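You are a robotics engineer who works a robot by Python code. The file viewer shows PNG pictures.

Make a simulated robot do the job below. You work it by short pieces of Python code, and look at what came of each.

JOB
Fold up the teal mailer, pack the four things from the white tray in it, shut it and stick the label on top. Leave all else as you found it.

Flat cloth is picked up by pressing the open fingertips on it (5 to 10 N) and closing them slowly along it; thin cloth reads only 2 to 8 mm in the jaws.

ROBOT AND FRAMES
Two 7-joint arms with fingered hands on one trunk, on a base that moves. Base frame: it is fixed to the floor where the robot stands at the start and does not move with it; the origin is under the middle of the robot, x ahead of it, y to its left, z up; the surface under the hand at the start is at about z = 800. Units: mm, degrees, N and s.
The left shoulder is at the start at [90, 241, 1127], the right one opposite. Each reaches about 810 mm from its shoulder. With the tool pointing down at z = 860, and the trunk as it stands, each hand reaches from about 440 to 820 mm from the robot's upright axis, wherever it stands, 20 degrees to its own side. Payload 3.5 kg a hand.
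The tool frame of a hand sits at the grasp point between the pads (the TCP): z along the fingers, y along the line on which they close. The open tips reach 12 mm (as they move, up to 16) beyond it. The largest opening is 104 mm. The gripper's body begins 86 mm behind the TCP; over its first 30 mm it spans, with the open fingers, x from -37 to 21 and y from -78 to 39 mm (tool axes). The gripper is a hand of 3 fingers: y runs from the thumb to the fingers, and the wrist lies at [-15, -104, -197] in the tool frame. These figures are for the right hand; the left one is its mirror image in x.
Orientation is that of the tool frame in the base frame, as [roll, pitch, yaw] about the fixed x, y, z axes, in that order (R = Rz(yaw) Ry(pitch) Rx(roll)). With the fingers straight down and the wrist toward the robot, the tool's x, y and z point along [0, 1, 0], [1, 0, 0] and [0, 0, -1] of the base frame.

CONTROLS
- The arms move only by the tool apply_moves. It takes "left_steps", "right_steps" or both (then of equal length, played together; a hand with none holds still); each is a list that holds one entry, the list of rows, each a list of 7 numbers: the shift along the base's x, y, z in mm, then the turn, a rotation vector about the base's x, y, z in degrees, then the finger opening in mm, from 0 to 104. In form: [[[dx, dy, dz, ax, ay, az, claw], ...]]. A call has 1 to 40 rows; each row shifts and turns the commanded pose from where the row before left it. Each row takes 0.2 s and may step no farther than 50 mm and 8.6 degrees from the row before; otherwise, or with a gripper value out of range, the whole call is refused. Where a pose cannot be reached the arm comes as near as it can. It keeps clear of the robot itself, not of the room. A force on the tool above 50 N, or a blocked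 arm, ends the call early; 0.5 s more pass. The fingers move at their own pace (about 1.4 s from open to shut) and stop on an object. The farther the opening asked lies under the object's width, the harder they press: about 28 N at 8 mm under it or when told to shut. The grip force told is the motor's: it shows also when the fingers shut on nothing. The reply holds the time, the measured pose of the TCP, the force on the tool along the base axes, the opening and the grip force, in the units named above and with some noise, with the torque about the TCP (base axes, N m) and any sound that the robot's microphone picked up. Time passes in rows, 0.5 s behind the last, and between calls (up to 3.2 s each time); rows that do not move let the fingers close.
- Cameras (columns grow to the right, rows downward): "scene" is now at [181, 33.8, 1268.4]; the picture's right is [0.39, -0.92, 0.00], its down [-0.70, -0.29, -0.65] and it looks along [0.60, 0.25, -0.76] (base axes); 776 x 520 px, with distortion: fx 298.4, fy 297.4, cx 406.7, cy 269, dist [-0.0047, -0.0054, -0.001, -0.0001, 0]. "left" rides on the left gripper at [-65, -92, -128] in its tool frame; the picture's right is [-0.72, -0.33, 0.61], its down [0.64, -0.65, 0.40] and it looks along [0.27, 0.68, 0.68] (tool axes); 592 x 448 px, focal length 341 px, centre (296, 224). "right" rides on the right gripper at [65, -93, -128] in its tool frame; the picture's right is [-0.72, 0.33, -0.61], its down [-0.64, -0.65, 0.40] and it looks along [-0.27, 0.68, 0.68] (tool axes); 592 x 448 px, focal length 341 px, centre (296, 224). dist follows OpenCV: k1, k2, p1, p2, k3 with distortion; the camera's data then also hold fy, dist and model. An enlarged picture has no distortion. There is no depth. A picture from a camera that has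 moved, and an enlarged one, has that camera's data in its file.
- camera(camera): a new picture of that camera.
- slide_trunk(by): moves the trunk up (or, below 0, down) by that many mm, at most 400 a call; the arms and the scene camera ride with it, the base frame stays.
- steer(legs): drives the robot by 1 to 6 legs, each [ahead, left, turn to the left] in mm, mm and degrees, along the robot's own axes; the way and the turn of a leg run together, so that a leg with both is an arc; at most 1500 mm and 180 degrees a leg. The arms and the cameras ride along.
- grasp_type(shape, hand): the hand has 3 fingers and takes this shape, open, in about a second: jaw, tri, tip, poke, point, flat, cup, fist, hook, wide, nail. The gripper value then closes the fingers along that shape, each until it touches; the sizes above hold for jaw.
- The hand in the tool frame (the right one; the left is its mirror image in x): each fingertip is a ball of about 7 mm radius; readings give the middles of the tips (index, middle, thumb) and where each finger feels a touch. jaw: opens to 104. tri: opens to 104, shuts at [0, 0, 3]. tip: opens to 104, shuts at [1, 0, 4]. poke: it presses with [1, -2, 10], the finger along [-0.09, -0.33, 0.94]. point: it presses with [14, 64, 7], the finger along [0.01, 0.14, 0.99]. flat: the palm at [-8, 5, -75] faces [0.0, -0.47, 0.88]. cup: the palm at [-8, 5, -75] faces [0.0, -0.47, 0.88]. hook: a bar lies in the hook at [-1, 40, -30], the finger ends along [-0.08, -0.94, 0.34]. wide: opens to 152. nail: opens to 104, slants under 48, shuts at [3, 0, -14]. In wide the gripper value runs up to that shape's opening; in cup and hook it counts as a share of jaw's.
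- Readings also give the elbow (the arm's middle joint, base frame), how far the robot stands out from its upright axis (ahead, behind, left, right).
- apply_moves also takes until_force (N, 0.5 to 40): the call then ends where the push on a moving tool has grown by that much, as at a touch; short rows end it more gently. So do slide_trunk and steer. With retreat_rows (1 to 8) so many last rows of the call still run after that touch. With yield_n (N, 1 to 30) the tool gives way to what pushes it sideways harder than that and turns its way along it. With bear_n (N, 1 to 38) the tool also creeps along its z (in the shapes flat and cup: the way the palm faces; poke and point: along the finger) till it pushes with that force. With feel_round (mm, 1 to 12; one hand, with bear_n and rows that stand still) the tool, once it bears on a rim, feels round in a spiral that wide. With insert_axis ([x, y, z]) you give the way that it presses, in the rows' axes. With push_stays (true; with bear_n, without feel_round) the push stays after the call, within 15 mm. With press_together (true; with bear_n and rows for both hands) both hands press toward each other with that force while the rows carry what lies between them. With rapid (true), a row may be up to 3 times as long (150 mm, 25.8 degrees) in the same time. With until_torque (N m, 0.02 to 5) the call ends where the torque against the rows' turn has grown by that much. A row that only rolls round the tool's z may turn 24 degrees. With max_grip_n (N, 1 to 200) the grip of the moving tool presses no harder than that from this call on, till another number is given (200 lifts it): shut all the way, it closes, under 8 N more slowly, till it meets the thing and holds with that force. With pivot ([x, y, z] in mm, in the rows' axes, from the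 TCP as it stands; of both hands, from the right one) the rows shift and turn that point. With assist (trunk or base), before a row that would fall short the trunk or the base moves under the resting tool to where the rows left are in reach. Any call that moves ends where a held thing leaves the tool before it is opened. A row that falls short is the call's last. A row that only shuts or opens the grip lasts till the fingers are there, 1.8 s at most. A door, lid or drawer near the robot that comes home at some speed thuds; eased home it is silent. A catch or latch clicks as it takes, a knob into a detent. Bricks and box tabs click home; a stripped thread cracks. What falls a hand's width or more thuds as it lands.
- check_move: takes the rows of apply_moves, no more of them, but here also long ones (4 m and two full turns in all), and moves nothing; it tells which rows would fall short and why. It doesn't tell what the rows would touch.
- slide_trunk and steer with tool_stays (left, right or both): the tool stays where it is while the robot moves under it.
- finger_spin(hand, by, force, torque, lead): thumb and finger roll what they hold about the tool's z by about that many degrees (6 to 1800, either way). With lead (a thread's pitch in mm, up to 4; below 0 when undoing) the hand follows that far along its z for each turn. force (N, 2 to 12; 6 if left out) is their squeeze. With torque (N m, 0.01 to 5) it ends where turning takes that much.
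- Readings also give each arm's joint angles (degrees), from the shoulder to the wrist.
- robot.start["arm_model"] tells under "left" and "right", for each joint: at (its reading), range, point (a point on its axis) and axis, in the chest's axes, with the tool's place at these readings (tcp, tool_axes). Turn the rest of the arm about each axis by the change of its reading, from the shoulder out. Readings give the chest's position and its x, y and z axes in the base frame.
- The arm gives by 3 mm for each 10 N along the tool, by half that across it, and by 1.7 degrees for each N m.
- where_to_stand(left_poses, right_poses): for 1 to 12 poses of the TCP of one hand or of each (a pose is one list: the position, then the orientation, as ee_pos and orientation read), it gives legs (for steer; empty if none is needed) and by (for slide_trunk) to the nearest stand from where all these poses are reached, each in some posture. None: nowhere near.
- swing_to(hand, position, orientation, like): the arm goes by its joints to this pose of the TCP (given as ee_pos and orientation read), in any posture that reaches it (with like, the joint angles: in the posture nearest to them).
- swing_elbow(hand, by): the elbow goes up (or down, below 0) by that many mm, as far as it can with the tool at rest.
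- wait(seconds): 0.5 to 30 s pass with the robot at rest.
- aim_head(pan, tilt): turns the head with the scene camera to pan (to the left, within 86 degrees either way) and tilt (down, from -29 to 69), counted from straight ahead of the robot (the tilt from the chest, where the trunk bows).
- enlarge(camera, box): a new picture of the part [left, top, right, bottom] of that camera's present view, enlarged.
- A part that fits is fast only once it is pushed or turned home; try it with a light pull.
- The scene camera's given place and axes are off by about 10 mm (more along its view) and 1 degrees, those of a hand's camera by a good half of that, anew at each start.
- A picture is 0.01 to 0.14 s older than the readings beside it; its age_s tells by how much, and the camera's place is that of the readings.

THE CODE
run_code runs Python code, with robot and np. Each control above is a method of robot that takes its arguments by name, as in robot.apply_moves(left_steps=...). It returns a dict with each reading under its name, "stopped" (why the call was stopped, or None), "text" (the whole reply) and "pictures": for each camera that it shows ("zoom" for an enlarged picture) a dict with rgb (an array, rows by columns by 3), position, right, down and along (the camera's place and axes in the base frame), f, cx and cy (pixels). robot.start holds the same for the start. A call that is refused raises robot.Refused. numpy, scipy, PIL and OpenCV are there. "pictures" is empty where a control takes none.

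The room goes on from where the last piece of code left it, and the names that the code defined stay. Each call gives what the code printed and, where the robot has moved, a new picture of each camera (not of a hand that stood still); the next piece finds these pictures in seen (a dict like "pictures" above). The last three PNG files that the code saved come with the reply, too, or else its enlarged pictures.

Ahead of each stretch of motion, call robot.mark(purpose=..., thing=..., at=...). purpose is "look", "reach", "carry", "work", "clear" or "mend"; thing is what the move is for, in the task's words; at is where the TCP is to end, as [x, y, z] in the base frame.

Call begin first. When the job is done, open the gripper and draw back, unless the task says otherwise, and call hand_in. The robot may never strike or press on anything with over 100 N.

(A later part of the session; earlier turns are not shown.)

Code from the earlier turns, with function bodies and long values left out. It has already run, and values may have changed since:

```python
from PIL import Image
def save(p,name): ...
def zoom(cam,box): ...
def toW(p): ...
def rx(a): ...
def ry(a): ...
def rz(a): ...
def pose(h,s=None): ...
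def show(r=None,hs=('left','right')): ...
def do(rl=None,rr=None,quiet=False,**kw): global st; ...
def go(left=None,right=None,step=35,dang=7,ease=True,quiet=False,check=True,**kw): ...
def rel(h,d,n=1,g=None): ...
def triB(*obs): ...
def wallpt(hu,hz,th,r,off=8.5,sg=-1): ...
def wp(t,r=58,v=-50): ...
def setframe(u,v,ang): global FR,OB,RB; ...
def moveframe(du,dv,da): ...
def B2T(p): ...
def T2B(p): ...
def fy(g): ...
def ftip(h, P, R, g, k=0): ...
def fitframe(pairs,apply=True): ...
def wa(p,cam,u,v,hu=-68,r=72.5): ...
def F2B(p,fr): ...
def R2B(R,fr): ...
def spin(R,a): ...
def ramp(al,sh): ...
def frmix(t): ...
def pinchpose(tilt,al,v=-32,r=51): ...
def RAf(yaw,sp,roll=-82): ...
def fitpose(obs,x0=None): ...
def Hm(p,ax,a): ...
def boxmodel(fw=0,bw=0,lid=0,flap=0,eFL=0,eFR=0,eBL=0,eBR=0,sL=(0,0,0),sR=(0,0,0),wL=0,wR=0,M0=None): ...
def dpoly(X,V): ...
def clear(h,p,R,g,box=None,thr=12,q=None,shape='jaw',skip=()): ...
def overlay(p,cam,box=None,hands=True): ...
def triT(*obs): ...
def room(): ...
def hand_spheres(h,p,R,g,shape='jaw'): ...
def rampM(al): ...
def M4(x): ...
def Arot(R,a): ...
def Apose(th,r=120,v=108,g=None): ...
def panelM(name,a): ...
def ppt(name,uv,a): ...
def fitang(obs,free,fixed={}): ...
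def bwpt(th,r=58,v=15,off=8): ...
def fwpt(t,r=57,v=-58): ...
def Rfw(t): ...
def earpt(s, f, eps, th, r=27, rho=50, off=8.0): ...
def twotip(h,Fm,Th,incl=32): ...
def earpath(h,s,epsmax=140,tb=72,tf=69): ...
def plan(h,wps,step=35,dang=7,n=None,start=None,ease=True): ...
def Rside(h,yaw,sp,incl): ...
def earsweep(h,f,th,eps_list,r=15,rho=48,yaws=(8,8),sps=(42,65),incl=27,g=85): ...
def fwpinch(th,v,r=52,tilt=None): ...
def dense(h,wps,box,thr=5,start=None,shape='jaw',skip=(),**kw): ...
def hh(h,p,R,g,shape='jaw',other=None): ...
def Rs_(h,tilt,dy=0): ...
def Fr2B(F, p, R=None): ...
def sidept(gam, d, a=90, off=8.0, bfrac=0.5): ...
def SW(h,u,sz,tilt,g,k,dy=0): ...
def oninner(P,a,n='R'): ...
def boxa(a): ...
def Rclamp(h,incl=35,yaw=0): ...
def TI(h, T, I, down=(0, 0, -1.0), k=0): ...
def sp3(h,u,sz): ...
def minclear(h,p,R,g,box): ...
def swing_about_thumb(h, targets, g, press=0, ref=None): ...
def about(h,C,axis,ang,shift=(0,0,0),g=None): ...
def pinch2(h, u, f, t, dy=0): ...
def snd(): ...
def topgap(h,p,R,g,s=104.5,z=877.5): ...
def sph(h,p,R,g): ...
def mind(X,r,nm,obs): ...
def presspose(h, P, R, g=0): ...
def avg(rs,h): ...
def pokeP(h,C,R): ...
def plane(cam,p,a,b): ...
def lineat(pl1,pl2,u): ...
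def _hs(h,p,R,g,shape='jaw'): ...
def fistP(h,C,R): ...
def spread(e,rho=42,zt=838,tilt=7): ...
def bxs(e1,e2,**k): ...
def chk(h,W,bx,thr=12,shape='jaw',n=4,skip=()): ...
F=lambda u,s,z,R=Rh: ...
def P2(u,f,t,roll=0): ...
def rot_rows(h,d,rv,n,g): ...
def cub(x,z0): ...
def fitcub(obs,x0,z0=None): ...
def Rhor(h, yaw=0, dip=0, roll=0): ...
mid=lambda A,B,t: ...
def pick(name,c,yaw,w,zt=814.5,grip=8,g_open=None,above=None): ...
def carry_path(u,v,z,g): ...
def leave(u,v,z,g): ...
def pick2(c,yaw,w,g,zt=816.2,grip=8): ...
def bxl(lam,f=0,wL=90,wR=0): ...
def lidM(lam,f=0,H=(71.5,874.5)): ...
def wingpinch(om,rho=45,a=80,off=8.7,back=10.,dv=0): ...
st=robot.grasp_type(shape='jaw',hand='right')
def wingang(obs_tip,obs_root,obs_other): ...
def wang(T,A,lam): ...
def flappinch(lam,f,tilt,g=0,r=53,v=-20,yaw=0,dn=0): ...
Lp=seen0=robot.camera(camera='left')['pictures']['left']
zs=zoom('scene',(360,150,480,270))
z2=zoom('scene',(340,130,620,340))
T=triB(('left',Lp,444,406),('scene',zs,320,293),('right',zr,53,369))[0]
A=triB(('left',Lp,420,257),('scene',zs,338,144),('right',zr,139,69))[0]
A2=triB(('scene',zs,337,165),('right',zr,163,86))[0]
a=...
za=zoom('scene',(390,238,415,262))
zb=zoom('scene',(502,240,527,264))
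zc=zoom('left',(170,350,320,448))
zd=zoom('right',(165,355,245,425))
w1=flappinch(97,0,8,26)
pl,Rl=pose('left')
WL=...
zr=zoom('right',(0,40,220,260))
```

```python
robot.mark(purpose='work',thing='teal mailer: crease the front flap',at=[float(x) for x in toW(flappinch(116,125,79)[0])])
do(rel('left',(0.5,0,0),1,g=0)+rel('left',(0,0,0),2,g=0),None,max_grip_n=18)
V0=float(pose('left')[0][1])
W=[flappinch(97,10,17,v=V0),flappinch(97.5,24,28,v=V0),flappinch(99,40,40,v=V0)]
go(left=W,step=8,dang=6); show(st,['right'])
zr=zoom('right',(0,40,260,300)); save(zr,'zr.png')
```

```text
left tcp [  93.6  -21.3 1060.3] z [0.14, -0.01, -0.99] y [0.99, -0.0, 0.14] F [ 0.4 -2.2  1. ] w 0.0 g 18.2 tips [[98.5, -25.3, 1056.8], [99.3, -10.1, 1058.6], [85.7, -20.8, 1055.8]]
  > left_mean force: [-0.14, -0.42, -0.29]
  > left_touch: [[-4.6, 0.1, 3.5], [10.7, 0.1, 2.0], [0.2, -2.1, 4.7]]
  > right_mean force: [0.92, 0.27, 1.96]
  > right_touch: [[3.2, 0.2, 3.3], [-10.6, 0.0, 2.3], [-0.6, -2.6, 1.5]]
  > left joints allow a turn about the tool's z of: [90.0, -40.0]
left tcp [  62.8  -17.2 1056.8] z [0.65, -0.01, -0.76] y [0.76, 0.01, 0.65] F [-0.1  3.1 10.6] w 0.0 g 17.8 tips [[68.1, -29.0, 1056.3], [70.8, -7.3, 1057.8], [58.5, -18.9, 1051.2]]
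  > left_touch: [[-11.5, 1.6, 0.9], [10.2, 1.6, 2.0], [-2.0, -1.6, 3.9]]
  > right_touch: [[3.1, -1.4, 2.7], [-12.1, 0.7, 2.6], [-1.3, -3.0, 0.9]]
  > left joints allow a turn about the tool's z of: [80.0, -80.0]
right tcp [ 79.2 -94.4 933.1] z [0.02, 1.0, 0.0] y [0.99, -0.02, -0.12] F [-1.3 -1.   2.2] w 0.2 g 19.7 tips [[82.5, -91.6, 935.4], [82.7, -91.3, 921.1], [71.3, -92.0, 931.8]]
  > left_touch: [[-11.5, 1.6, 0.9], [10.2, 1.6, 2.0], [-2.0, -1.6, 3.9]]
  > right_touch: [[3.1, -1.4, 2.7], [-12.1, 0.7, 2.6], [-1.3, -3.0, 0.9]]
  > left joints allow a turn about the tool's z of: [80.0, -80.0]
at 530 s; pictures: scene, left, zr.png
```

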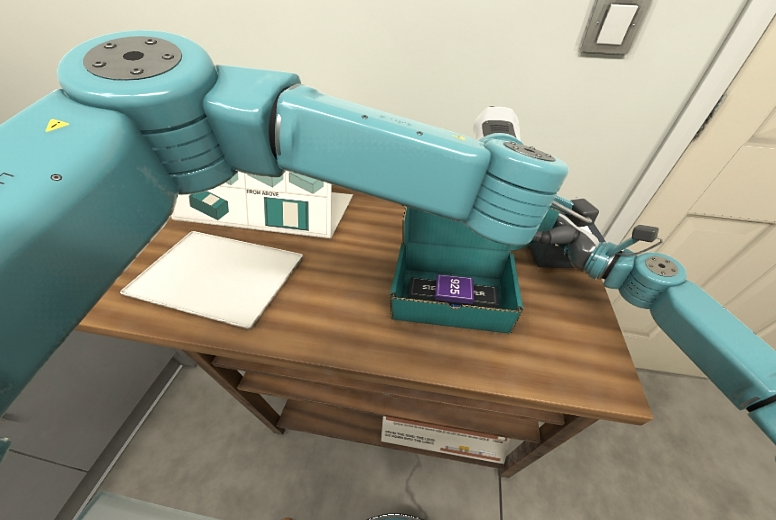

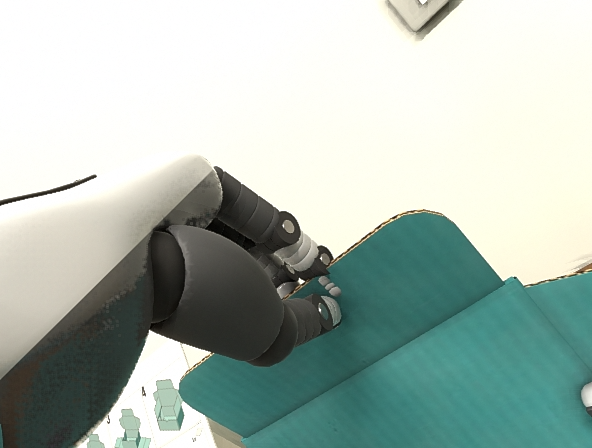

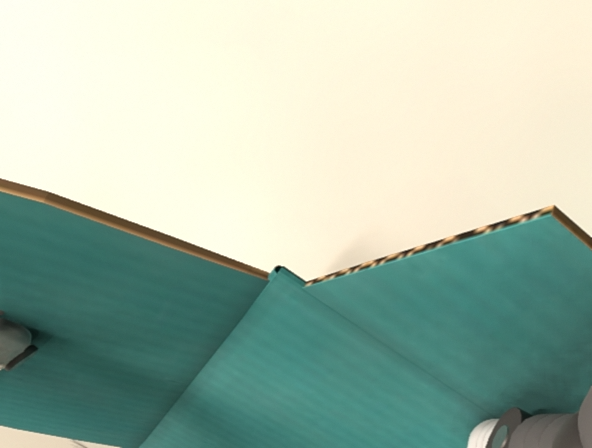

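```python
def wingpush(lam,om,g=70,rho=45,a=80,off=8.7,dip=0,roll=None):
    L,_=lidM(lam); o=np.radians(om); n=rho*np.sin(o)-off*np.cos(o); s=98+rho*np.cos(o)+off*np.sin(o)
    R=Rhor('right',0,dip,lam-90 if roll is None else roll); return (ftip('right',L(a,-s,n),R,g,3),R,g)
pr,Rq=pose('right'); wr0=wingpush(112,0,off=32)
WR=[(pr+[2,0,0],Rq,30),(pr+[6,-12,2],Rq,55),wr0]
WLb=[flappinch(103,58,50,v=V0),flappinch(109,80,62,v=V0)]
print(wr0[0],clear('right',*wr0,bxl(116,125,89,0),15),hh('left',*flappinch(116,125,79,v=V0),other=wr0))
pl,Rl=pose('left'); sl=(pl+[0,0,-5.5],Rl)
rr=plan('right',WR,14,6); rl=plan('left',WLb,8,5,start=sl); z6=[0]*6
rl=[z6+[0]]*2+rl; n=max(len(rl),len(rr)); rl+=[z6+[0]]*(n-len(rl)); rr+=[z6+[rr[-1][6]]]*(n-len(rr)); print(n)
do(rl,rr,max_grip_n=10)
zr=zoom('right',(0,100,330,350)); save(zr,'zr.png')
```

```text
[  92.9 -146.8  954.9] {} (106, 'thumb1', 'thumb0')
10
left tcp [  64.8  -23.2 1025.3] z [0.88, 0.01, -0.47] y [0.47, -0.0, 0.88] F [-0.   2.4  4.7] w 0.6 g 9.8 tips [[70.0, -29.2, 1027.2], [70.7, -11.9, 1029.6], [63.2, -23.6, 1017.6]]
right tcp [  94.9 -146.5  951.2] z [-0.0, 1.0, -0.0] y [0.93, 0.0, -0.38] F [ 0.   0.6 -0.2] w 66.6 g 0.1 tips [[136.4, -143.0, 941.0], [130.1, -141.8, 924.7], [54.3, -144.1, 967.2]]
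  > left_touch: [[-6.2, -0.4, 4.0], [10.8, 0.7, 2.5], [-1.3, -3.3, 1.2]]
  > left joints allow a turn about the tool's z of: [110.0, -60.0]
  > right joints allow a turn about the tool's z of: [70.0, -60.0]
at 533 s; pictures: scene, right, left, zr.png
```

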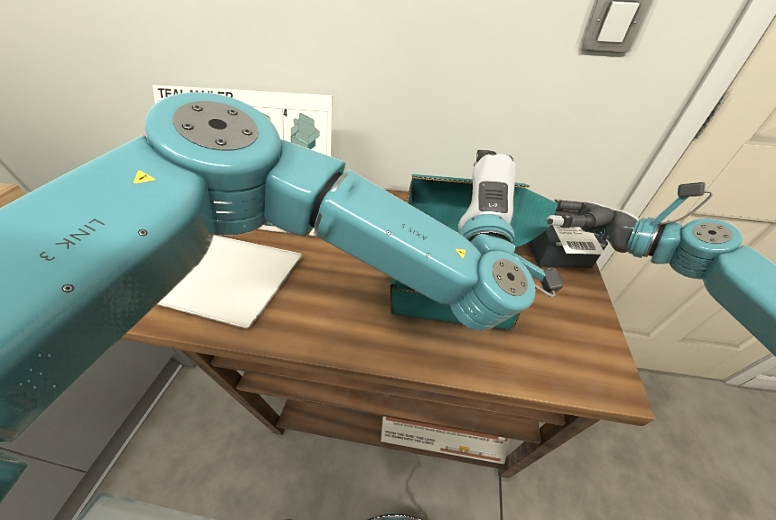

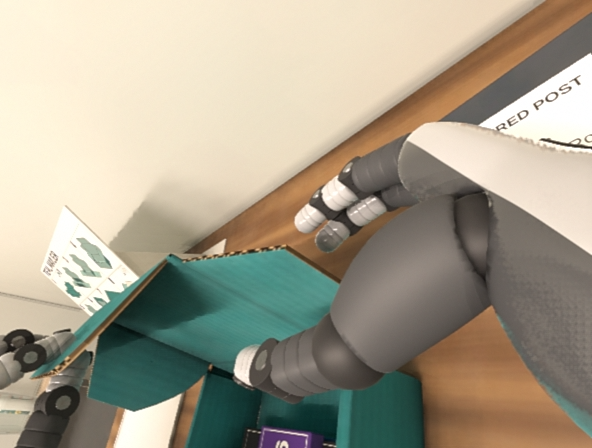

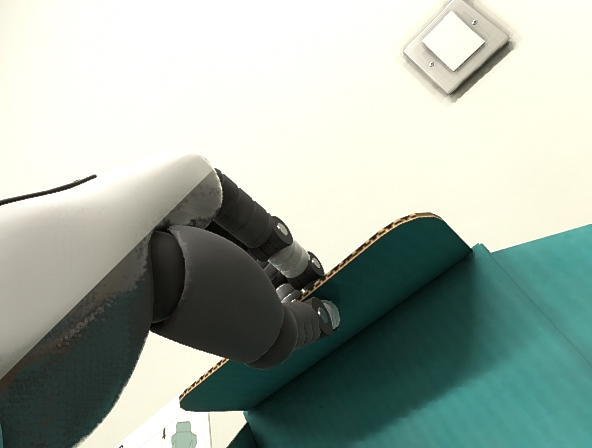

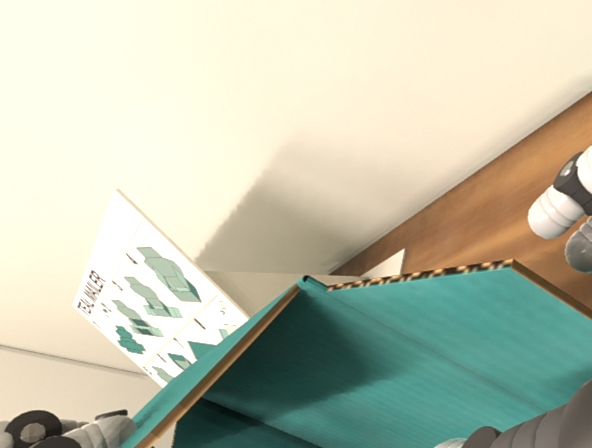

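```python
Lp=robot.camera(camera='left')['pictures']['left']; Rp=robot.camera(camera='right')['pictures']['right']
show()
print('lidTR',*triB(('left',Lp,478,244),('right',Rp,171,256)))
print('lidTL',*triB(('left',Lp,245,411),('right',Rp,112,322)))
zs=zoom('scene',(370,150,600,340)); save(zs,'zs.png'); save(Rp,'r.png'); save(Lp,'l.png')
```

```text
left tcp [  64.8  -23.2 1025.3] z [0.88, 0.01, -0.47] y [0.47, -0.0, 0.88] F [-0.   2.4  4.7] w 0.6 g 9.8 tips [[70.0, -29.2, 1027.2], [70.7, -11.9, 1029.6], [63.2, -23.6, 1017.6]]
right tcp [  94.9 -146.5  951.2] z [-0.0, 1.0, -0.0] y [0.93, 0.0, -0.38] F [ 0.   0.6 -0.2] w 66.6 g 0.1 tips [[136.4, -143.0, 941.0], [130.1, -141.8, 924.7], [54.3, -144.1, 967.2]]
  > left_touch: [[-6.2, -0.4, 4.0], [10.8, 0.7, 2.5], [-1.3, -3.3, 1.2]]
  > left joints allow a turn about the tool's z of: [110.0, -60.0]
  > right joints allow a turn about the tool's z of: [70.0, -60.0]
lidTR [ 109.4  -99.5 1001.4] [1.1, 1.1]
lidTL [111.5  83.2 995.6] [8.7, 8.7]
at 533 s; pictures: zs.png, r.png, l.png
```

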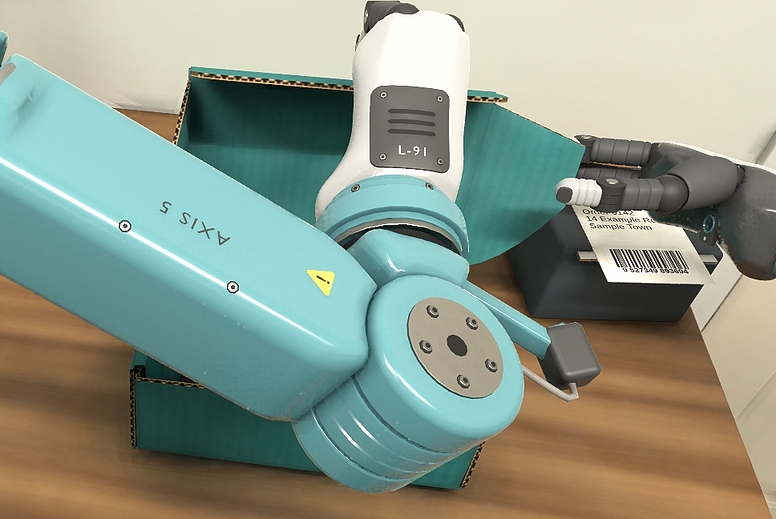

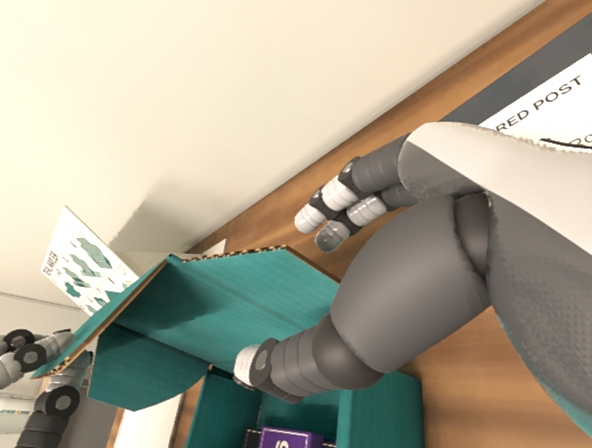

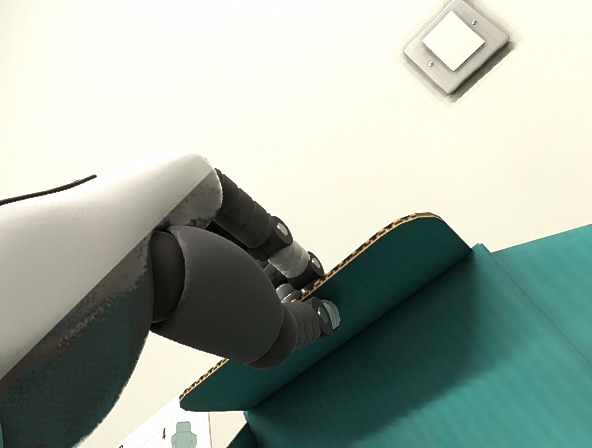

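```python
FP=lambda lam,f,t,**k:flappinch(lam,f,t,r=50,v=-22,**k)
W=[FP(110.5,95,69),FP(112.5,110,75),FP(113.5,122,79)]
for w in W: print(w[0],clear('left',*w,{k:v for k,v in bxl(113,120,89,0).items() if k!='flap'},20))
pl,Rl=pose('left')
rl=plan('left',W,8,5,start=(pl+[0,0,-2.5],Rl)); do(rl,None)
Rp=robot.camera(camera='right')['pictures']['right']; save(Rp,'r.png')
```

```text
[  65.4  -22.  1010.2] {}
[ 67.7 -22.  997. ] {}
[ 70.2 -22.  986.4] {}
left tcp [ 70.  -22.6 989.3] z [0.98, -0.0, -0.19] y [0.19, -0.0, 0.98] F [-0.6 -1.1  4.6] w 0.0 g 9.5 tips [[74.3, -28.6, 992.7], [74.4, -11.3, 995.1], [72.0, -23.8, 980.6]]
  > left_touch: [[-6.9, 1.2, 5.8], [11.9, 1.0, 6.2], [-0.8, -5.4, -1.9]]
  > left joints allow a turn about the tool's z of: [140.0, -80.0]
at 535 s; pictures: scene, left, r.png
```

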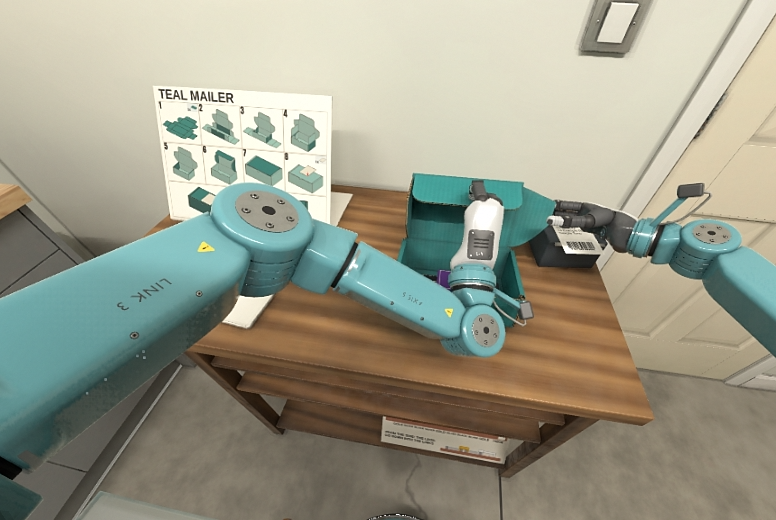

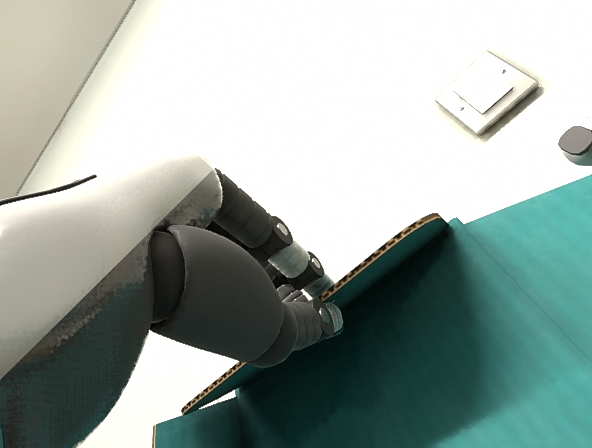

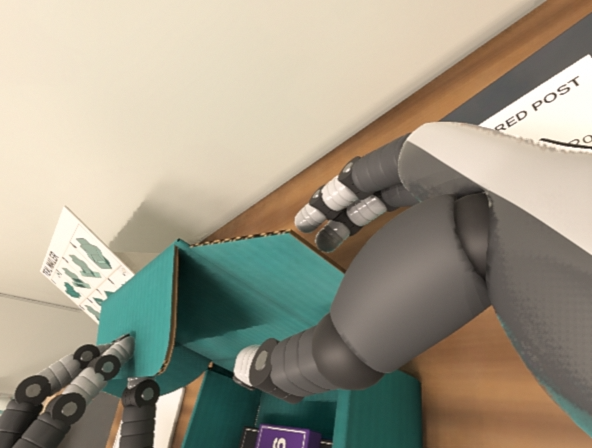

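```python
Lp=seen['left']
C=triB(('left',Lp,456,220),('right',Rp,181,241)); print('lidTR',*C)
a=fitang([('lid',(269,-98),('left',Lp,456,220)),('lid',(269,-98),('right',Rp,181,241)),('lid',(269,98),('left',Lp,236,391)),('wingR',(239,-162),('right',Rp,291,231)),('flap',(320,-92),('right',Rp,173,343)),('flap',(320,-92),('left',Lp,439,213)),('flap',(320,92),('left',Lp,182,412)),('wingL',(239,162),('left',Lp,154,425)),('back',(140,106),('right',Rp,211,364)),('base',(68,-108),('right',Rp,420,378))],dict(du=0,dv=0,yaw=0,lid=-20,flap=120,wR=0,wL=89),dict(bw=87))
```

```text
lidTR [ 119.2 -100.   997.7] [0.9, 0.9]
{'du': 15.8, 'dv': 1.8, 'yaw': -3.1, 'lid': -12.9, 'flap': 115.4, 'wR': -3.0, 'wL': 91.9} res [2.7 1.5 1.8 2.  1.4 0.5 3.6 2.1 1.4 7.9]
at 535 s; pictures: none, as the robot has not moved
```

```python
pl,Rl=pose('left')
W=[FP(110,100,70),FP(106,80,61)]
rl=plan('left',W,10,6,start=(pl+[0,0,-2.5],Rl)); do(rl,None)
Rp=robot.camera(camera='right')['pictures']['right']; zr=zoom('right',(170,330,450,448)); save(zr,'zr.png'); zs=zoom('scene',(370,150,600,340)); save(zs,'zs.png'); save(Rp,'r.png')
```

```text
left tcp [  59.5  -22.7 1021.4] z [0.87, -0.0, -0.49] y [0.49, -0.01, 0.87] F [-0.   0.2  1.7] w 0.0 g 9.8 tips [[63.9, -28.2, 1021.8], [65.5, -11.2, 1024.1], [57.5, -22.4, 1012.5]]
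  > left_touch: [[-5.2, -0.9, 4.9], [11.6, 0.2, 4.2], [-1.0, -4.3, 2.5]]
  > left joints allow a turn about the tool's z of: [120.0, -60.0]
at 536 s; pictures: scene, left, zr.png, zs.png, r.png
```

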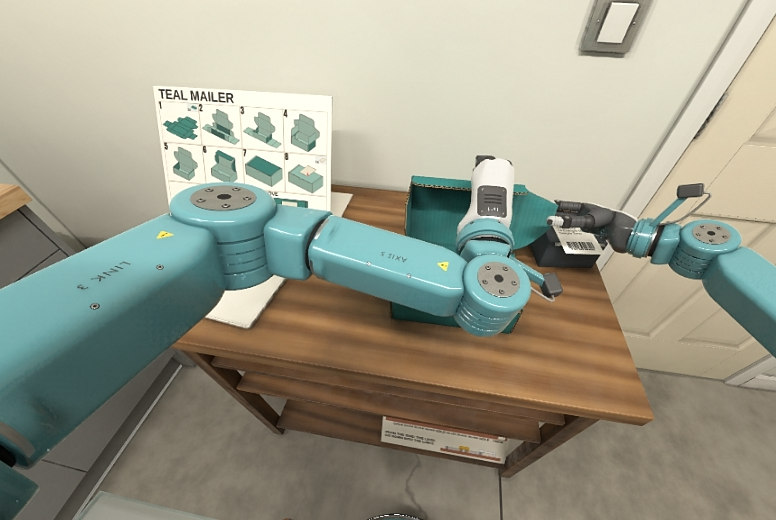

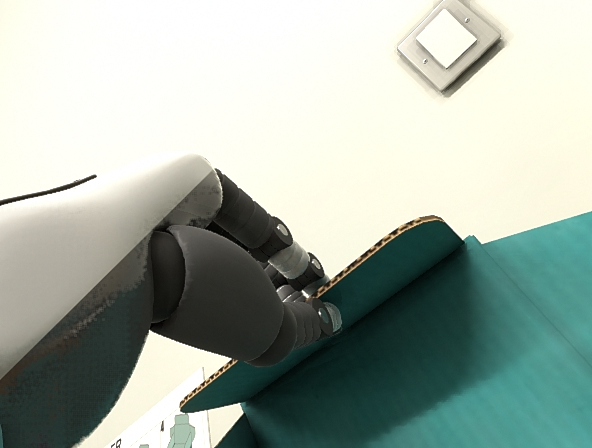

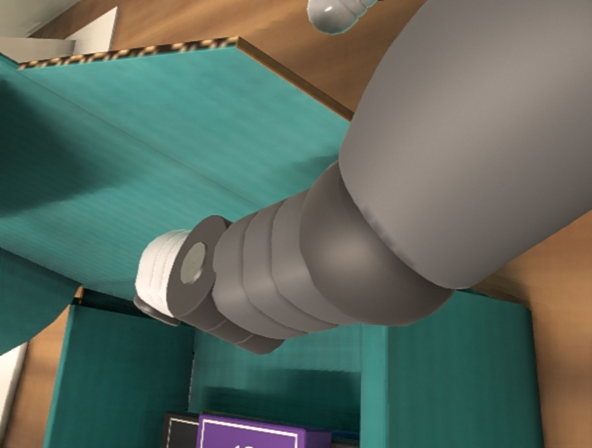

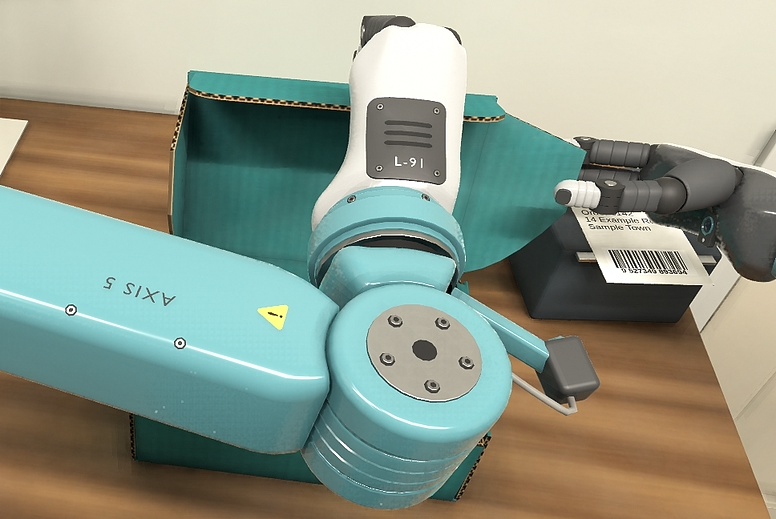

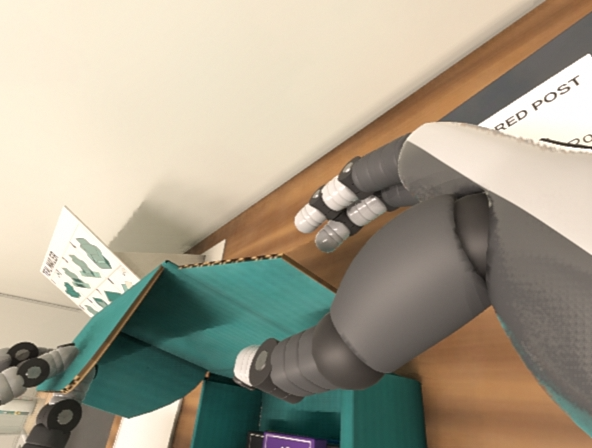

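```python
Lp=seen['left']
a=fitang([('lid',(269,-98),('left',Lp,470,237)),('lid',(269,-98),('right',Rp,166,262)),('lid',(269,-98),('scene',zs,497,96)),('lid',(269,98),('scene',zs,188,71)),('lid',(269,98),('left',Lp,243,403)),('wingR',(239,-162),('right',Rp,282,255)),('wingR',(239,-162),('scene',zs,587,151)),
 ('flap',(320,-92),('left',Lp,440,217)),('flap',(320,92),('left',Lp,181,410)),('wingL',(239,162),('scene',zs,170,150)),('wingL',(239,162),('right',Rp,81,403)),('back',(140,106),('right',zr,80,288)),('base',(68,-108),('right',zr,530,312)),('base',(-68,108),('scene',zs,135,459)),('base',(-68,-108),('scene',zs,457,501)),('sideR',(-68,-182),('scene',zs,490,436))],dict(du=0,dv=0,yaw=0,lid=-14,flap=80,wR=0,wL=89,bw=87),dict(sR=89))
print('lidTR',*triB(('left',Lp,470,237),('right',Rp,166,262),('scene',zs,497,96))); print('lidTL',*triB(('left',Lp,243,403),('scene',zs,188,71))); print('wingR',*triB(('right',Rp,282,255),('scene',zs,587,151)))
```

```text
{'du': 10.0, 'dv': 2.5, 'yaw': -3.1, 'lid': -9.9, 'flap': 79.2, 'wR': -1.6, 'wL': 87.6, 'bw': 86.3} res [4.7 4.1 2.6 2.4 5.  3.8 2.3 0.7 7.4 2.1 4.5 2.3 3.6 1.3 0.8 0.3]
lidTR [ 106.7  -99.8 1001.8] [1.1, 0.5, 1.1]
lidTL [ 116.5   94.1 1002.5] [0.8, 0.8]
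wingR [  96.7 -164.5  972.5] [0.9, 0.9]
at 536 s; pictures: none, as the robot has not moved
```

```python
moveframe(a['du'],a['dv'],a['yaw']); show()
HB=(72.5,875.)
def lidM(lam,f=0,H=None):
    H=HB if H is None else H
    e=lambda t:np.array([-np.cos(np.radians(t)),0,np.sin(np.radians(t))]); H=np.array([H[0],0,H[1]])
    L=lambda a,v,n=0:H+a*e(lam)+n*e(lam-90)+[0,v,0]
    Fp=lambda r,v,n=0:L(128.5,v)+r*e(lam-f)+n*e(lam-f-90)
    return L,Fp
W=[wingpush(103,0,off=12),wingpush(103,20),wingpush(103,40),wingpush(103,60),wingpush(103,77),wingpush(103,91)]
for w,om in zip(W,(0,20,40,60,77,91)): print(w[0],{k:x for k,x in clear('right',*w,bxl(103,79,88,om),12).items()},hh('right',*w))
robot.mark(purpose='work',thing='teal mailer: fold the right wing in',at=[float(x) for x in toW(W[-1][0])])
go(right=W,step=12); show(st,['left'])
zs=zoom('scene',(370,150,600,340)); save(zs,'zs.png')
```

```text
frame [-25.5 -29.    1.4]
left tcp [  50.8  -22.5 1021.4] z [0.87, 0.05, -0.49] y [0.49, 0.02, 0.87] F [-0.   0.2  1.7] w 0.0 g 9.8 tips [[55.5, -27.8, 1021.8], [56.2, -10.7, 1024.1], [48.8, -22.3, 1012.5]]
right tcp [  92.9 -144.5  950.7] z [-0.05, 1.0, -0.0] y [0.93, 0.05, -0.38] F [-0.1  0.6 -0.5] w 66.7 g 0.1 tips [[134.2, -138.9, 940.5], [127.8, -138.1, 924.3], [52.2, -144.1, 966.6]]
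  > left_touch: [[-5.2, -0.9, 4.9], [11.6, 0.2, 4.2], [-1.0, -4.3, 2.5]]
  > left joints allow a turn about the tool's z of: [120.0, -60.0]
[  61.5 -146.8  962.2] {'wingR:idx1': 4, 'wingR:mid0': 4} (108, 'thumb0', 'thumb2')
[  42.8 -147.1  966.5] {'wingR:idx0': 1, 'wingR:mid0': 1} (96, 'thumb0', 'cam0')
[  28.2 -141.9  969.9] {'wingR:idx0': 1, 'wingR:mid0': 1} (80, 'thumb0', 'cam0')
[  16.1 -131.8  972.7] {'wingR:idx0': 1, 'wingR:mid0': 1} (65, 'thumb0', 'cam0')
[   9.  -120.4  974.3] {'wingR:idx0': 1, 'wingR:mid0': 1} (55, 'thumb0', 'cam0')
[   5.9 -109.7  975.1] {'wingR:idx0': 1, 'wingR:mid0': 0} (49, 'thumb0', 'cam0')
right tcp [   6.8 -113.6  976. ] z [0.01, 1.0, -0.0] y [0.97, -0.01, -0.23] F [ 1.4 -3.7 -2.6] w 69.9 g 0.2 tips [[50.2, -110.1, 972.3], [45.4, -109.7, 956.5], [-35.8, -110.9, 985.5]]
  > left_touch: [[-3.9, -2.7, 4.0], [12.4, 2.5, 4.0], [0.1, -4.2, 3.1]]
  > right_touch: [[7.0, 38.7, 7.5], -, -]
  > right joints allow a turn about the tool's z of: [140.0, -120.0]
left tcp [  49.4  -21.2 1021.8] z [0.87, 0.05, -0.49] y [0.49, 0.02, 0.87] F [-2.4  2.8  3.8] w 0.0 g 9.8 tips [[54.5, -25.4, 1021.7], [56.6, -9.7, 1026.8], [48.0, -19.1, 1013.2]]
  > left_touch: [[-3.9, -2.7, 4.0], [12.4, 2.5, 4.0], [0.1, -4.2, 3.1]]
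  > right_touch: [[7.0, 38.7, 7.5], -, -]
  > right joints allow a turn about the tool's z of: [140.0, -120.0]
at 539 s; pictures: scene, right, zs.png
```

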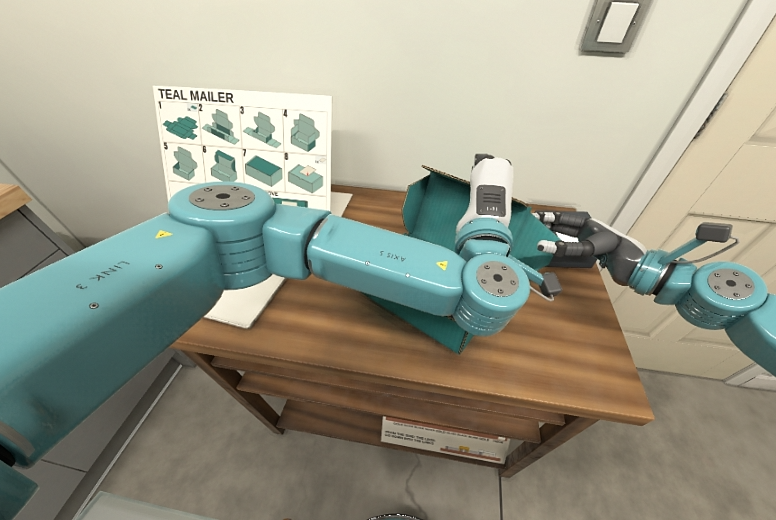

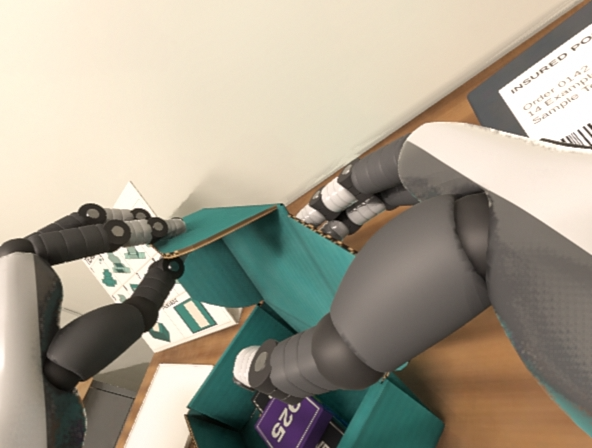

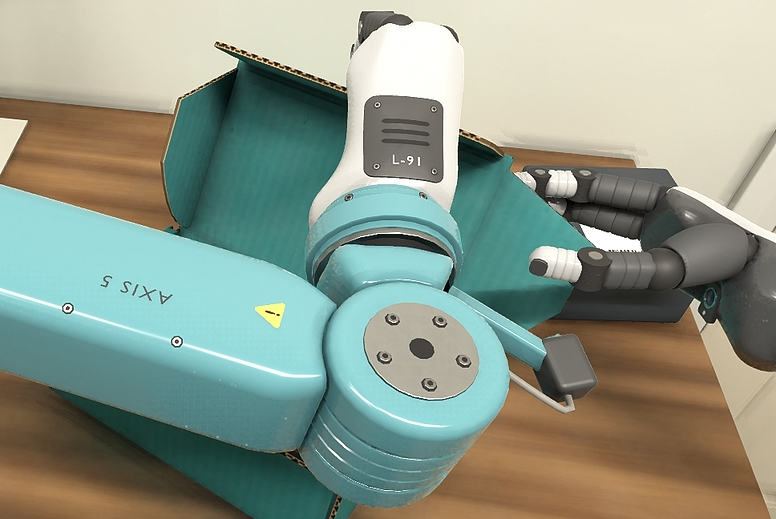

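```python
Lp=robot.camera(camera='left')['pictures']['left']; save(Lp,'l.png'); Rp=seen['right']
z2=zoom('scene',(345,150,605,370)); save(z2,'z2.png'); zr=zoom('right',(150,180,460,448)); save(zr,'zr.png')
```

```text
at 539 s; pictures: l.png, z2.png, zr.png
```

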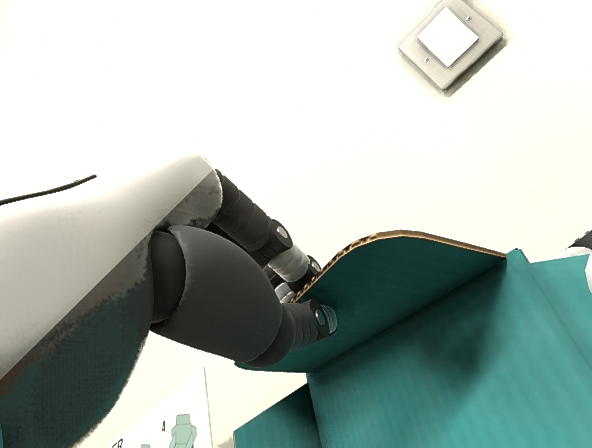

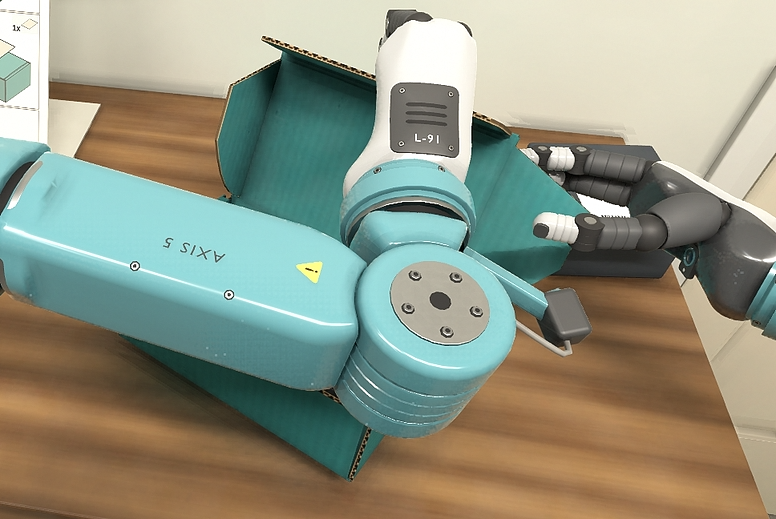

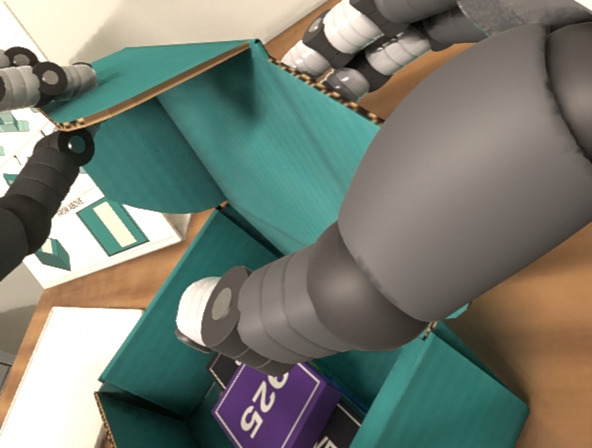

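```python
print('lidTR',*triB(('left',Lp,516,251),('right',zr,256,42),('scene',z2,517,136)))
print('lidTL',*triB(('left',Lp,306,374),('right',zr,155,95)))
print('hingeL',*triB(('scene',z2,226,196),('right',zr,222,205)))
print('wingLtip',*triB(('scene',z2,231,86),('left',Lp,235,431)))
a=fitang([('lid',(269,-98),('left',Lp,516,251)),('lid',(269,-98),('right',zr,256,42)),('lid',(269,-98),('scene',z2,517,136)),('lid',(269,98),('left',Lp,306,374)),('wingL',(239,162),('scene',z2,231,86)),
 ('back',(140,106),('right',zr,222,205)),('back',(140,106),('scene',z2,226,196)),('base',(68,-108),('right',zr,529,408)),('base',(-68,-108),('scene',z2,351,479)),('base',(-68,108),('scene',z2,123,341)),('front',(-140,106),('right',zr,98,395)),('sideR',(68,-182),('right',zr,440,325)),('flap',(320,92),('scene',z2,263,38))],dict(du=0,dv=20,yaw=-28,lid=-10,flap=80,wL=89,bw=87),dict(sR=89,fw=85))
```

```text
lidTR [  53.7 -103.2  989.8] [0.5, 0.3, 0.7]
lidTL [ 96.3  29.8 985.4] [11.5, 11.5]
hingeL [ 94.7 104.8 874.6] [0.3, 0.3]
wingLtip [ 84.1 100.2 992.1] [1.5, 1.5]
{'du': -12.7, 'dv': 45.3, 'yaw': -28.5, 'lid': -25.4, 'flap': 80.4, 'wL': 92.1, 'bw': 88.2} res [ 2.7  1.9  1.5  3.9  0.2  4.1  1.3 16.6  3.   3.8 20.6  4.3  3.4]
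at 539 s; pictures: none, as the robot has not moved
```

```python
_panelM=panelM
def panelM(name,a):
    M=_panelM(name,{k:v for k,v in a.items() if k not in('du','dv','yaw')}); g=lambda k:a.get(k,0)
    T0=np.eye(4); T0[2,3]=-801; M0=np.eye(4); M0[:3,:3]=rz(g('yaw'))@ry(g('pit'))@rx(g('rol')); M0[:3,3]=[g('du'),g('dv'),801+g('dz')]
    return M0@T0@M
obs=[('lid',(269,-98),('left',Lp,516,251)),('lid',(269,-98),('right',zr,256,42)),('lid',(269,-98),('scene',z2,517,136)),('lid',(269,98),('left',Lp,306,374)),('wingL',(239,162),('scene',z2,231,86)),('wingL',(239,162),('left',Lp,235,431)),
 ('back',(140,106),('right',zr,222,205)),('back',(140,106),('scene',z2,226,196)),('base',(68,-108),('right',zr,529,408)),('base',(-68,-108),('scene',z2,351,479)),('front',(-140,106),('right',zr,98,395)),('sideR',(68,-182),('right',zr,440,325)),('flap',(320,92),('scene',z2,263,38)),('sideR',(-68,-182),('scene',z2,368,430))]
a=fitang(obs,dict(du=0,dv=20,dz=0,yaw=-28,rol=0,pit=0,lid=-10,flap=80,wL=89),dict(sR=89,fw=85,bw=86.5))
for n,uv in (('base',(68,108)),('base',(68,-108)),('base',(-68,108)),('base',(-68,-108)),('lid',(269,-98)),('lid',(269,98))): print(n,uv,ppt(n,uv,dict(a,bw=86.5)).round(1))
print('wingR tip',*triB(('left',Lp,590,254),('scene',z2,580,205)))
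```

```text
{'du': -25.6, 'dv': 48.8, 'dz': 12.6, 'yaw': -28.3, 'rol': -0.3, 'pit': 7.6, 'lid': -17.0, 'flap': 81.5, 'wL': 91.6} res [1.1 0.6 1.2 2.9 1.3 2.3 1.6 1.  3.3 3.1 0.5 6.9 2.2 9.1]
base (68, 108) [ 84.9 111.9 804.5]
base (68, -108) [-17.3 -78.3 805.7]
base (-68, 108) [-33.8 175.9 822.5]
base (-68, -108) [-136.   -14.4  823.6]
lid (269, -98) [  53.1 -103.8  989.8]
lid (269, 98) [145.9  68.9 988.8]
wingR tip [ -35.5 -113.5 1000.2] [9.3, 9.3]
at 539 s; pictures: none, as the robot has not moved
```

```python
pr,Rq=pose('right'); pl,Rl=pose('left')
WR=[(pr+[10,-10,0],Rq,70),(pr+[22,-45,0],Rq,70),(pr+[15,-75,0],Rq,70)]
dF=rz(-28)@np.array([-1.,0,0])
WL=[(pl+6*dF+[0,0,4],Rl,0),(pl+16*dF+[0,0,12],rz(-10)@Rl,0)]
robot.mark(purpose='mend',thing='teal mailer: let the turned box settle flat',at=[float(x) for x in toW(WL[-1][0])])
go(left=WL,right=WR,step=10); snd()
z2=zoom('scene',(345,150,605,370)); save(z2,'z2.png')
```

```text
left tcp [  36.   -12.8 1032.8] z [0.87, -0.1, -0.49] y [0.49, -0.06, 0.87] F [0.  0.5 1.5] w 0.0 g 10.1 tips [[39.5, -18.9, 1032.5], [43.8, -2.3, 1037.6], [34.6, -13.1, 1023.4]]
right tcp [  20.4 -183.6  978.4] z [-0.01, 1.0, 0.0] y [0.97, 0.01, -0.23] F [-0.3  0.2  0.1] w 69.1 g 0.2 tips [[63.0, -179.4, 975.2], [59.0, -179.3, 959.0], [-22.2, -181.5, 987.9]]
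  > left_touch: [[-5.1, -1.9, 3.0], [12.5, 1.5, 2.6], [-1.8, -4.1, 3.6]]
  > left joints allow a turn about the tool's z of: [120.0, -80.0]
  > right joints allow a turn about the tool's z of: [120.0, -100.0]
SOUND: []
at 541 s; pictures: scene, right, left, z2.png
```

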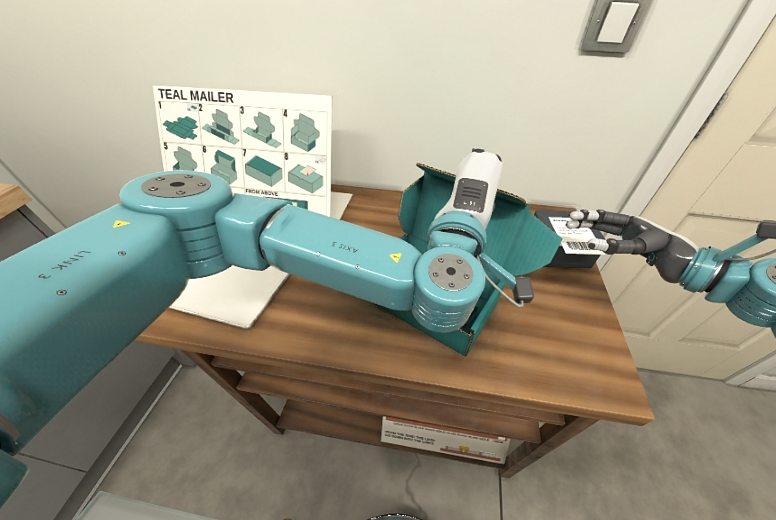

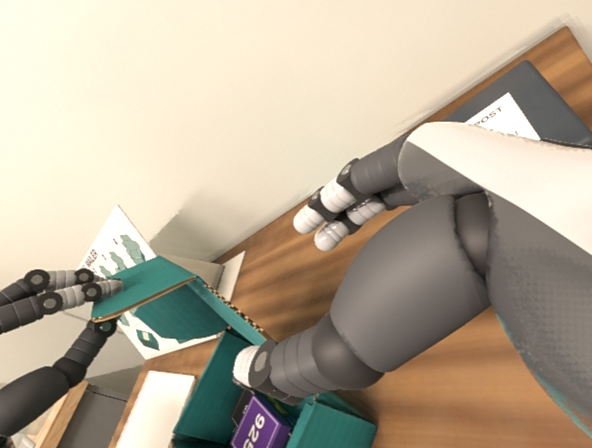

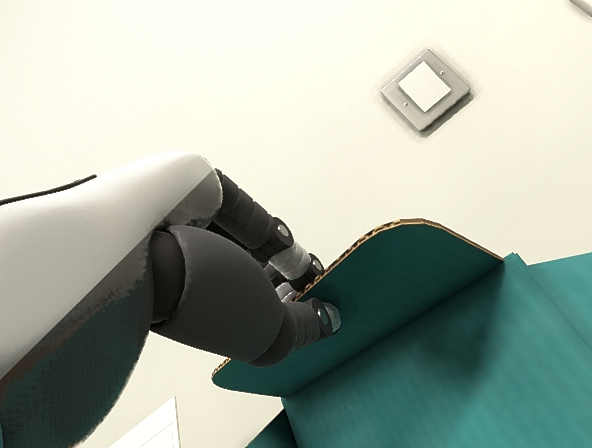

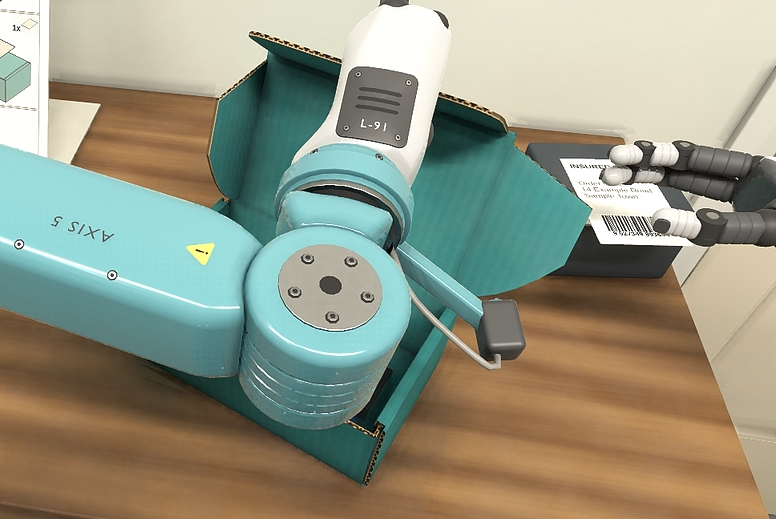

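```python
Lp=seen['left']; Rp=seen['right']; zr=zoom('right',(80,230,400,448)); save(zr,'zr.png')
obs=[('lid',(269,-98),('left',Lp,515,254)),('lid',(269,-98),('right',Rp,196,277)),('lid',(269,-98),('scene',z2,514,133)),('lid',(269,98),('left',Lp,281,398)),('wingL',(239,162),('scene',z2,219,100)),
 ('back',(140,106),('right',Rp,227,327)),('back',(140,106),('scene',z2,224,200)),('base',(68,-108),('right',Rp,377,427)),('base',(-68,-108),('scene',z2,365,485)),('front',(-140,106),('right',Rp,173,434)),('sideR',(68,-182),('right',Rp,312,398)),('flap',(320,92),('scene',z2,250,35)),('sideR',(-68,-182),('scene',z2,384,428)),('front',(-140,-106),('scene',z2,376,436)),('wingR',(239,-162),('scene',z2,592,209))]
a=fitang(obs,dict(du=-20,dv=40,dz=0,yaw=-26,rol=0,pit=0,lid=-10,flap=70,wL=89,wR=5),dict(sR=89,fw=85,bw=86.5))
a2=fitang(obs,dict(du=-20,dv=40,yaw=-26,lid=-10,flap=70,wL=89,wR=5),dict(sR=89,fw=85,bw=86.5,dz=2))
```

```text
{'du': -19.7, 'dv': 41.1, 'dz': 5.5, 'yaw': -26.0, 'rol': -0.2, 'pit': 1.3, 'lid': -14.3, 'flap': 70.6, 'wL': 92.2, 'wR': 2.1} res [0.5 0.7 0.8 3.3 0.2 4.1 3.8 3.7 0.4 4.6 1.  2.7 1.3 0.2 0.4]
{'du': -17.5, 'dv': 40.8, 'yaw': -25.6, 'lid': -15.5, 'flap': 69.0, 'wL': 92.4, 'wR': -1.8} res [2.1 3.  1.2 5.  1.6 4.5 2.6 6.2 0.5 5.8 1.8 2.7 3.2 1.9 0.6]
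at 541 s; pictures: zr.png
```

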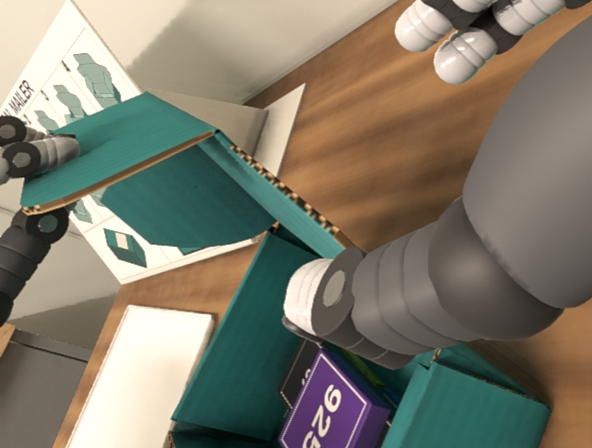

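```python
moveframe(-18.7,41,-25.8); show()
print('lidTR',triB(('left',Lp,515,254),('right',Rp,196,277),('scene',z2,514,133))[0], lidM(107,70)[0](128.5,-98))
pl,Rl=pose('left'); v0=float(pl[1])
def FPr(lam,f,t,r,g=0,v=-22,yaw=0,dn=0): return flappinch(lam,f,t,g=g,r=r,v=v,yaw=yaw,dn=dn)
WL=[FPr(100,54,50,50,0,v0,12),FPr(99,52,46,48,26,v0,4),FPr(98,52,45,12,22),FPr(96,58,48,12),FPr(75,56,62,12),FPr(56,54,74,12)]
WR=[wingpush(96,0,off=25),wingpush(96,45),wingpush(96,91),wingpush(75,91,dip=6),wingpush(56,91,dip=14)]
for w,(lam,f) in zip(WL[2:],((98,52),(96,58),(75,56),(56,54))): print(w[0],clear('left',*w,bxl(lam,f,89,0),10))
for w,wl,(lam,om) in zip(WR,[WL[3]]*3+WL[4:],((96,0),(96,45),(96,91),(75,91),(56,91))): print(w[0],clear('right',*w,bxl(lam,56,89,om),12),hh('left',*wl,other=w))
for h,W in (('left',WL),('right',WR)):
    rows=plan(h,W,30,7); print(len(rows),robot.check_move(**{h+'_steps':[rows]})['text'][:250])
```

```text
frame [-45.2  11.6 -24.4]
left tcp [  72.7  -24.6 1032.8] z [0.82, 0.29, -0.49] y [0.47, 0.15, 0.87] F [-0.2  0.5  1.5] w 0.0 g 10.1 tips [[78.5, -28.6, 1032.5], [75.1, -11.8, 1037.6], [71.5, -25.5, 1023.4]]
right tcp [ 132.9 -185.3  978.4] z [-0.44, 0.9, 0.0] y [0.87, 0.43, -0.23] F [-0.4  0.1  0.1] w 69.1 g 0.2 tips [[169.5, -162.9, 975.2], [165.9, -164.5, 959.0], [93.7, -201.8, 987.9]]
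  > left_touch: [[-5.1, -1.9, 3.0], [12.5, 1.5, 2.6], [-1.8, -4.1, 3.6]]
  > left joints allow a turn about the tool's z of: [120.0, -80.0]
  > right joints allow a turn about the tool's z of: [120.0, -100.0]
lidTR [113.9 -97.8 999.4] [110.1 -98.  997.9]
[  79.9  -22.  1013.5] {'flap:thumb0': 9}
[  74.1  -22.  1012.7] {'lid:idx0': 7, 'lid:mid0': 7, 'lid:thumb0': 6, 'flap:idx0': 1, 'flap:mid0': 1, 'flap:thumb0': -3}
[  25.   -22.  1004.9] {'lid:idx0': 6, 'lid:mid0': 6, 'lid:thumb0': 6, 'flap:idx0': 1, 'flap:mid0': 1, 'flap:thumb0': -3}
[-14.5 -22.  983.2] {'lid:idx0': 5, 'lid:mid0': 4, 'lid:thumb0': 6, 'flap:idx0': 1, 'flap:mid0': 1, 'flap:thumb0': -3}
[  63.9 -146.8  958.9] {} (113, 'thumb2', 'thumb0')
[  13.5 -139.8  964.2] {'wingR:idx0': 1, 'wingR:mid0': 1} (72, 'cam0', 'thumb0')
[  -5.8 -109.7  966.2] {'wingR:idx0': 1, 'wingR:mid0': 0} (47, 'cam0', 'thumb0')
[ -33.4 -109.4  932.4] {'wingR:idx0': 0, 'wingR:mid0': 1} (63, 'cam0', 'thumb0')
[ -46.6 -109.   895.2] {'front:thumb0': -1, 'eFR:thumb0': 0, 'wingR:idx0': -1, 'wingR:mid0': 3, 'sideR:thumb0': 5, 'stripR:thumb0': 10, 'innerR:thumb0': 10} (76, 'cam0', 'thumb1')
13 every row is in reach
left fingertips at the last pose, as now bent (base frame): [[539.0, 224.0, 984.0], [550.0, 237.0, 989.0], [540.0, 231.0, 974.0]]
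16 every row is in reach
right fingertips at the last pose, as now bent (base frame): [[490.0, 165.0, 922.0], [495.0, 156.0, 909.0], [434.0, 203.0, 869.0]]
at 541 s; pictures: scene
```

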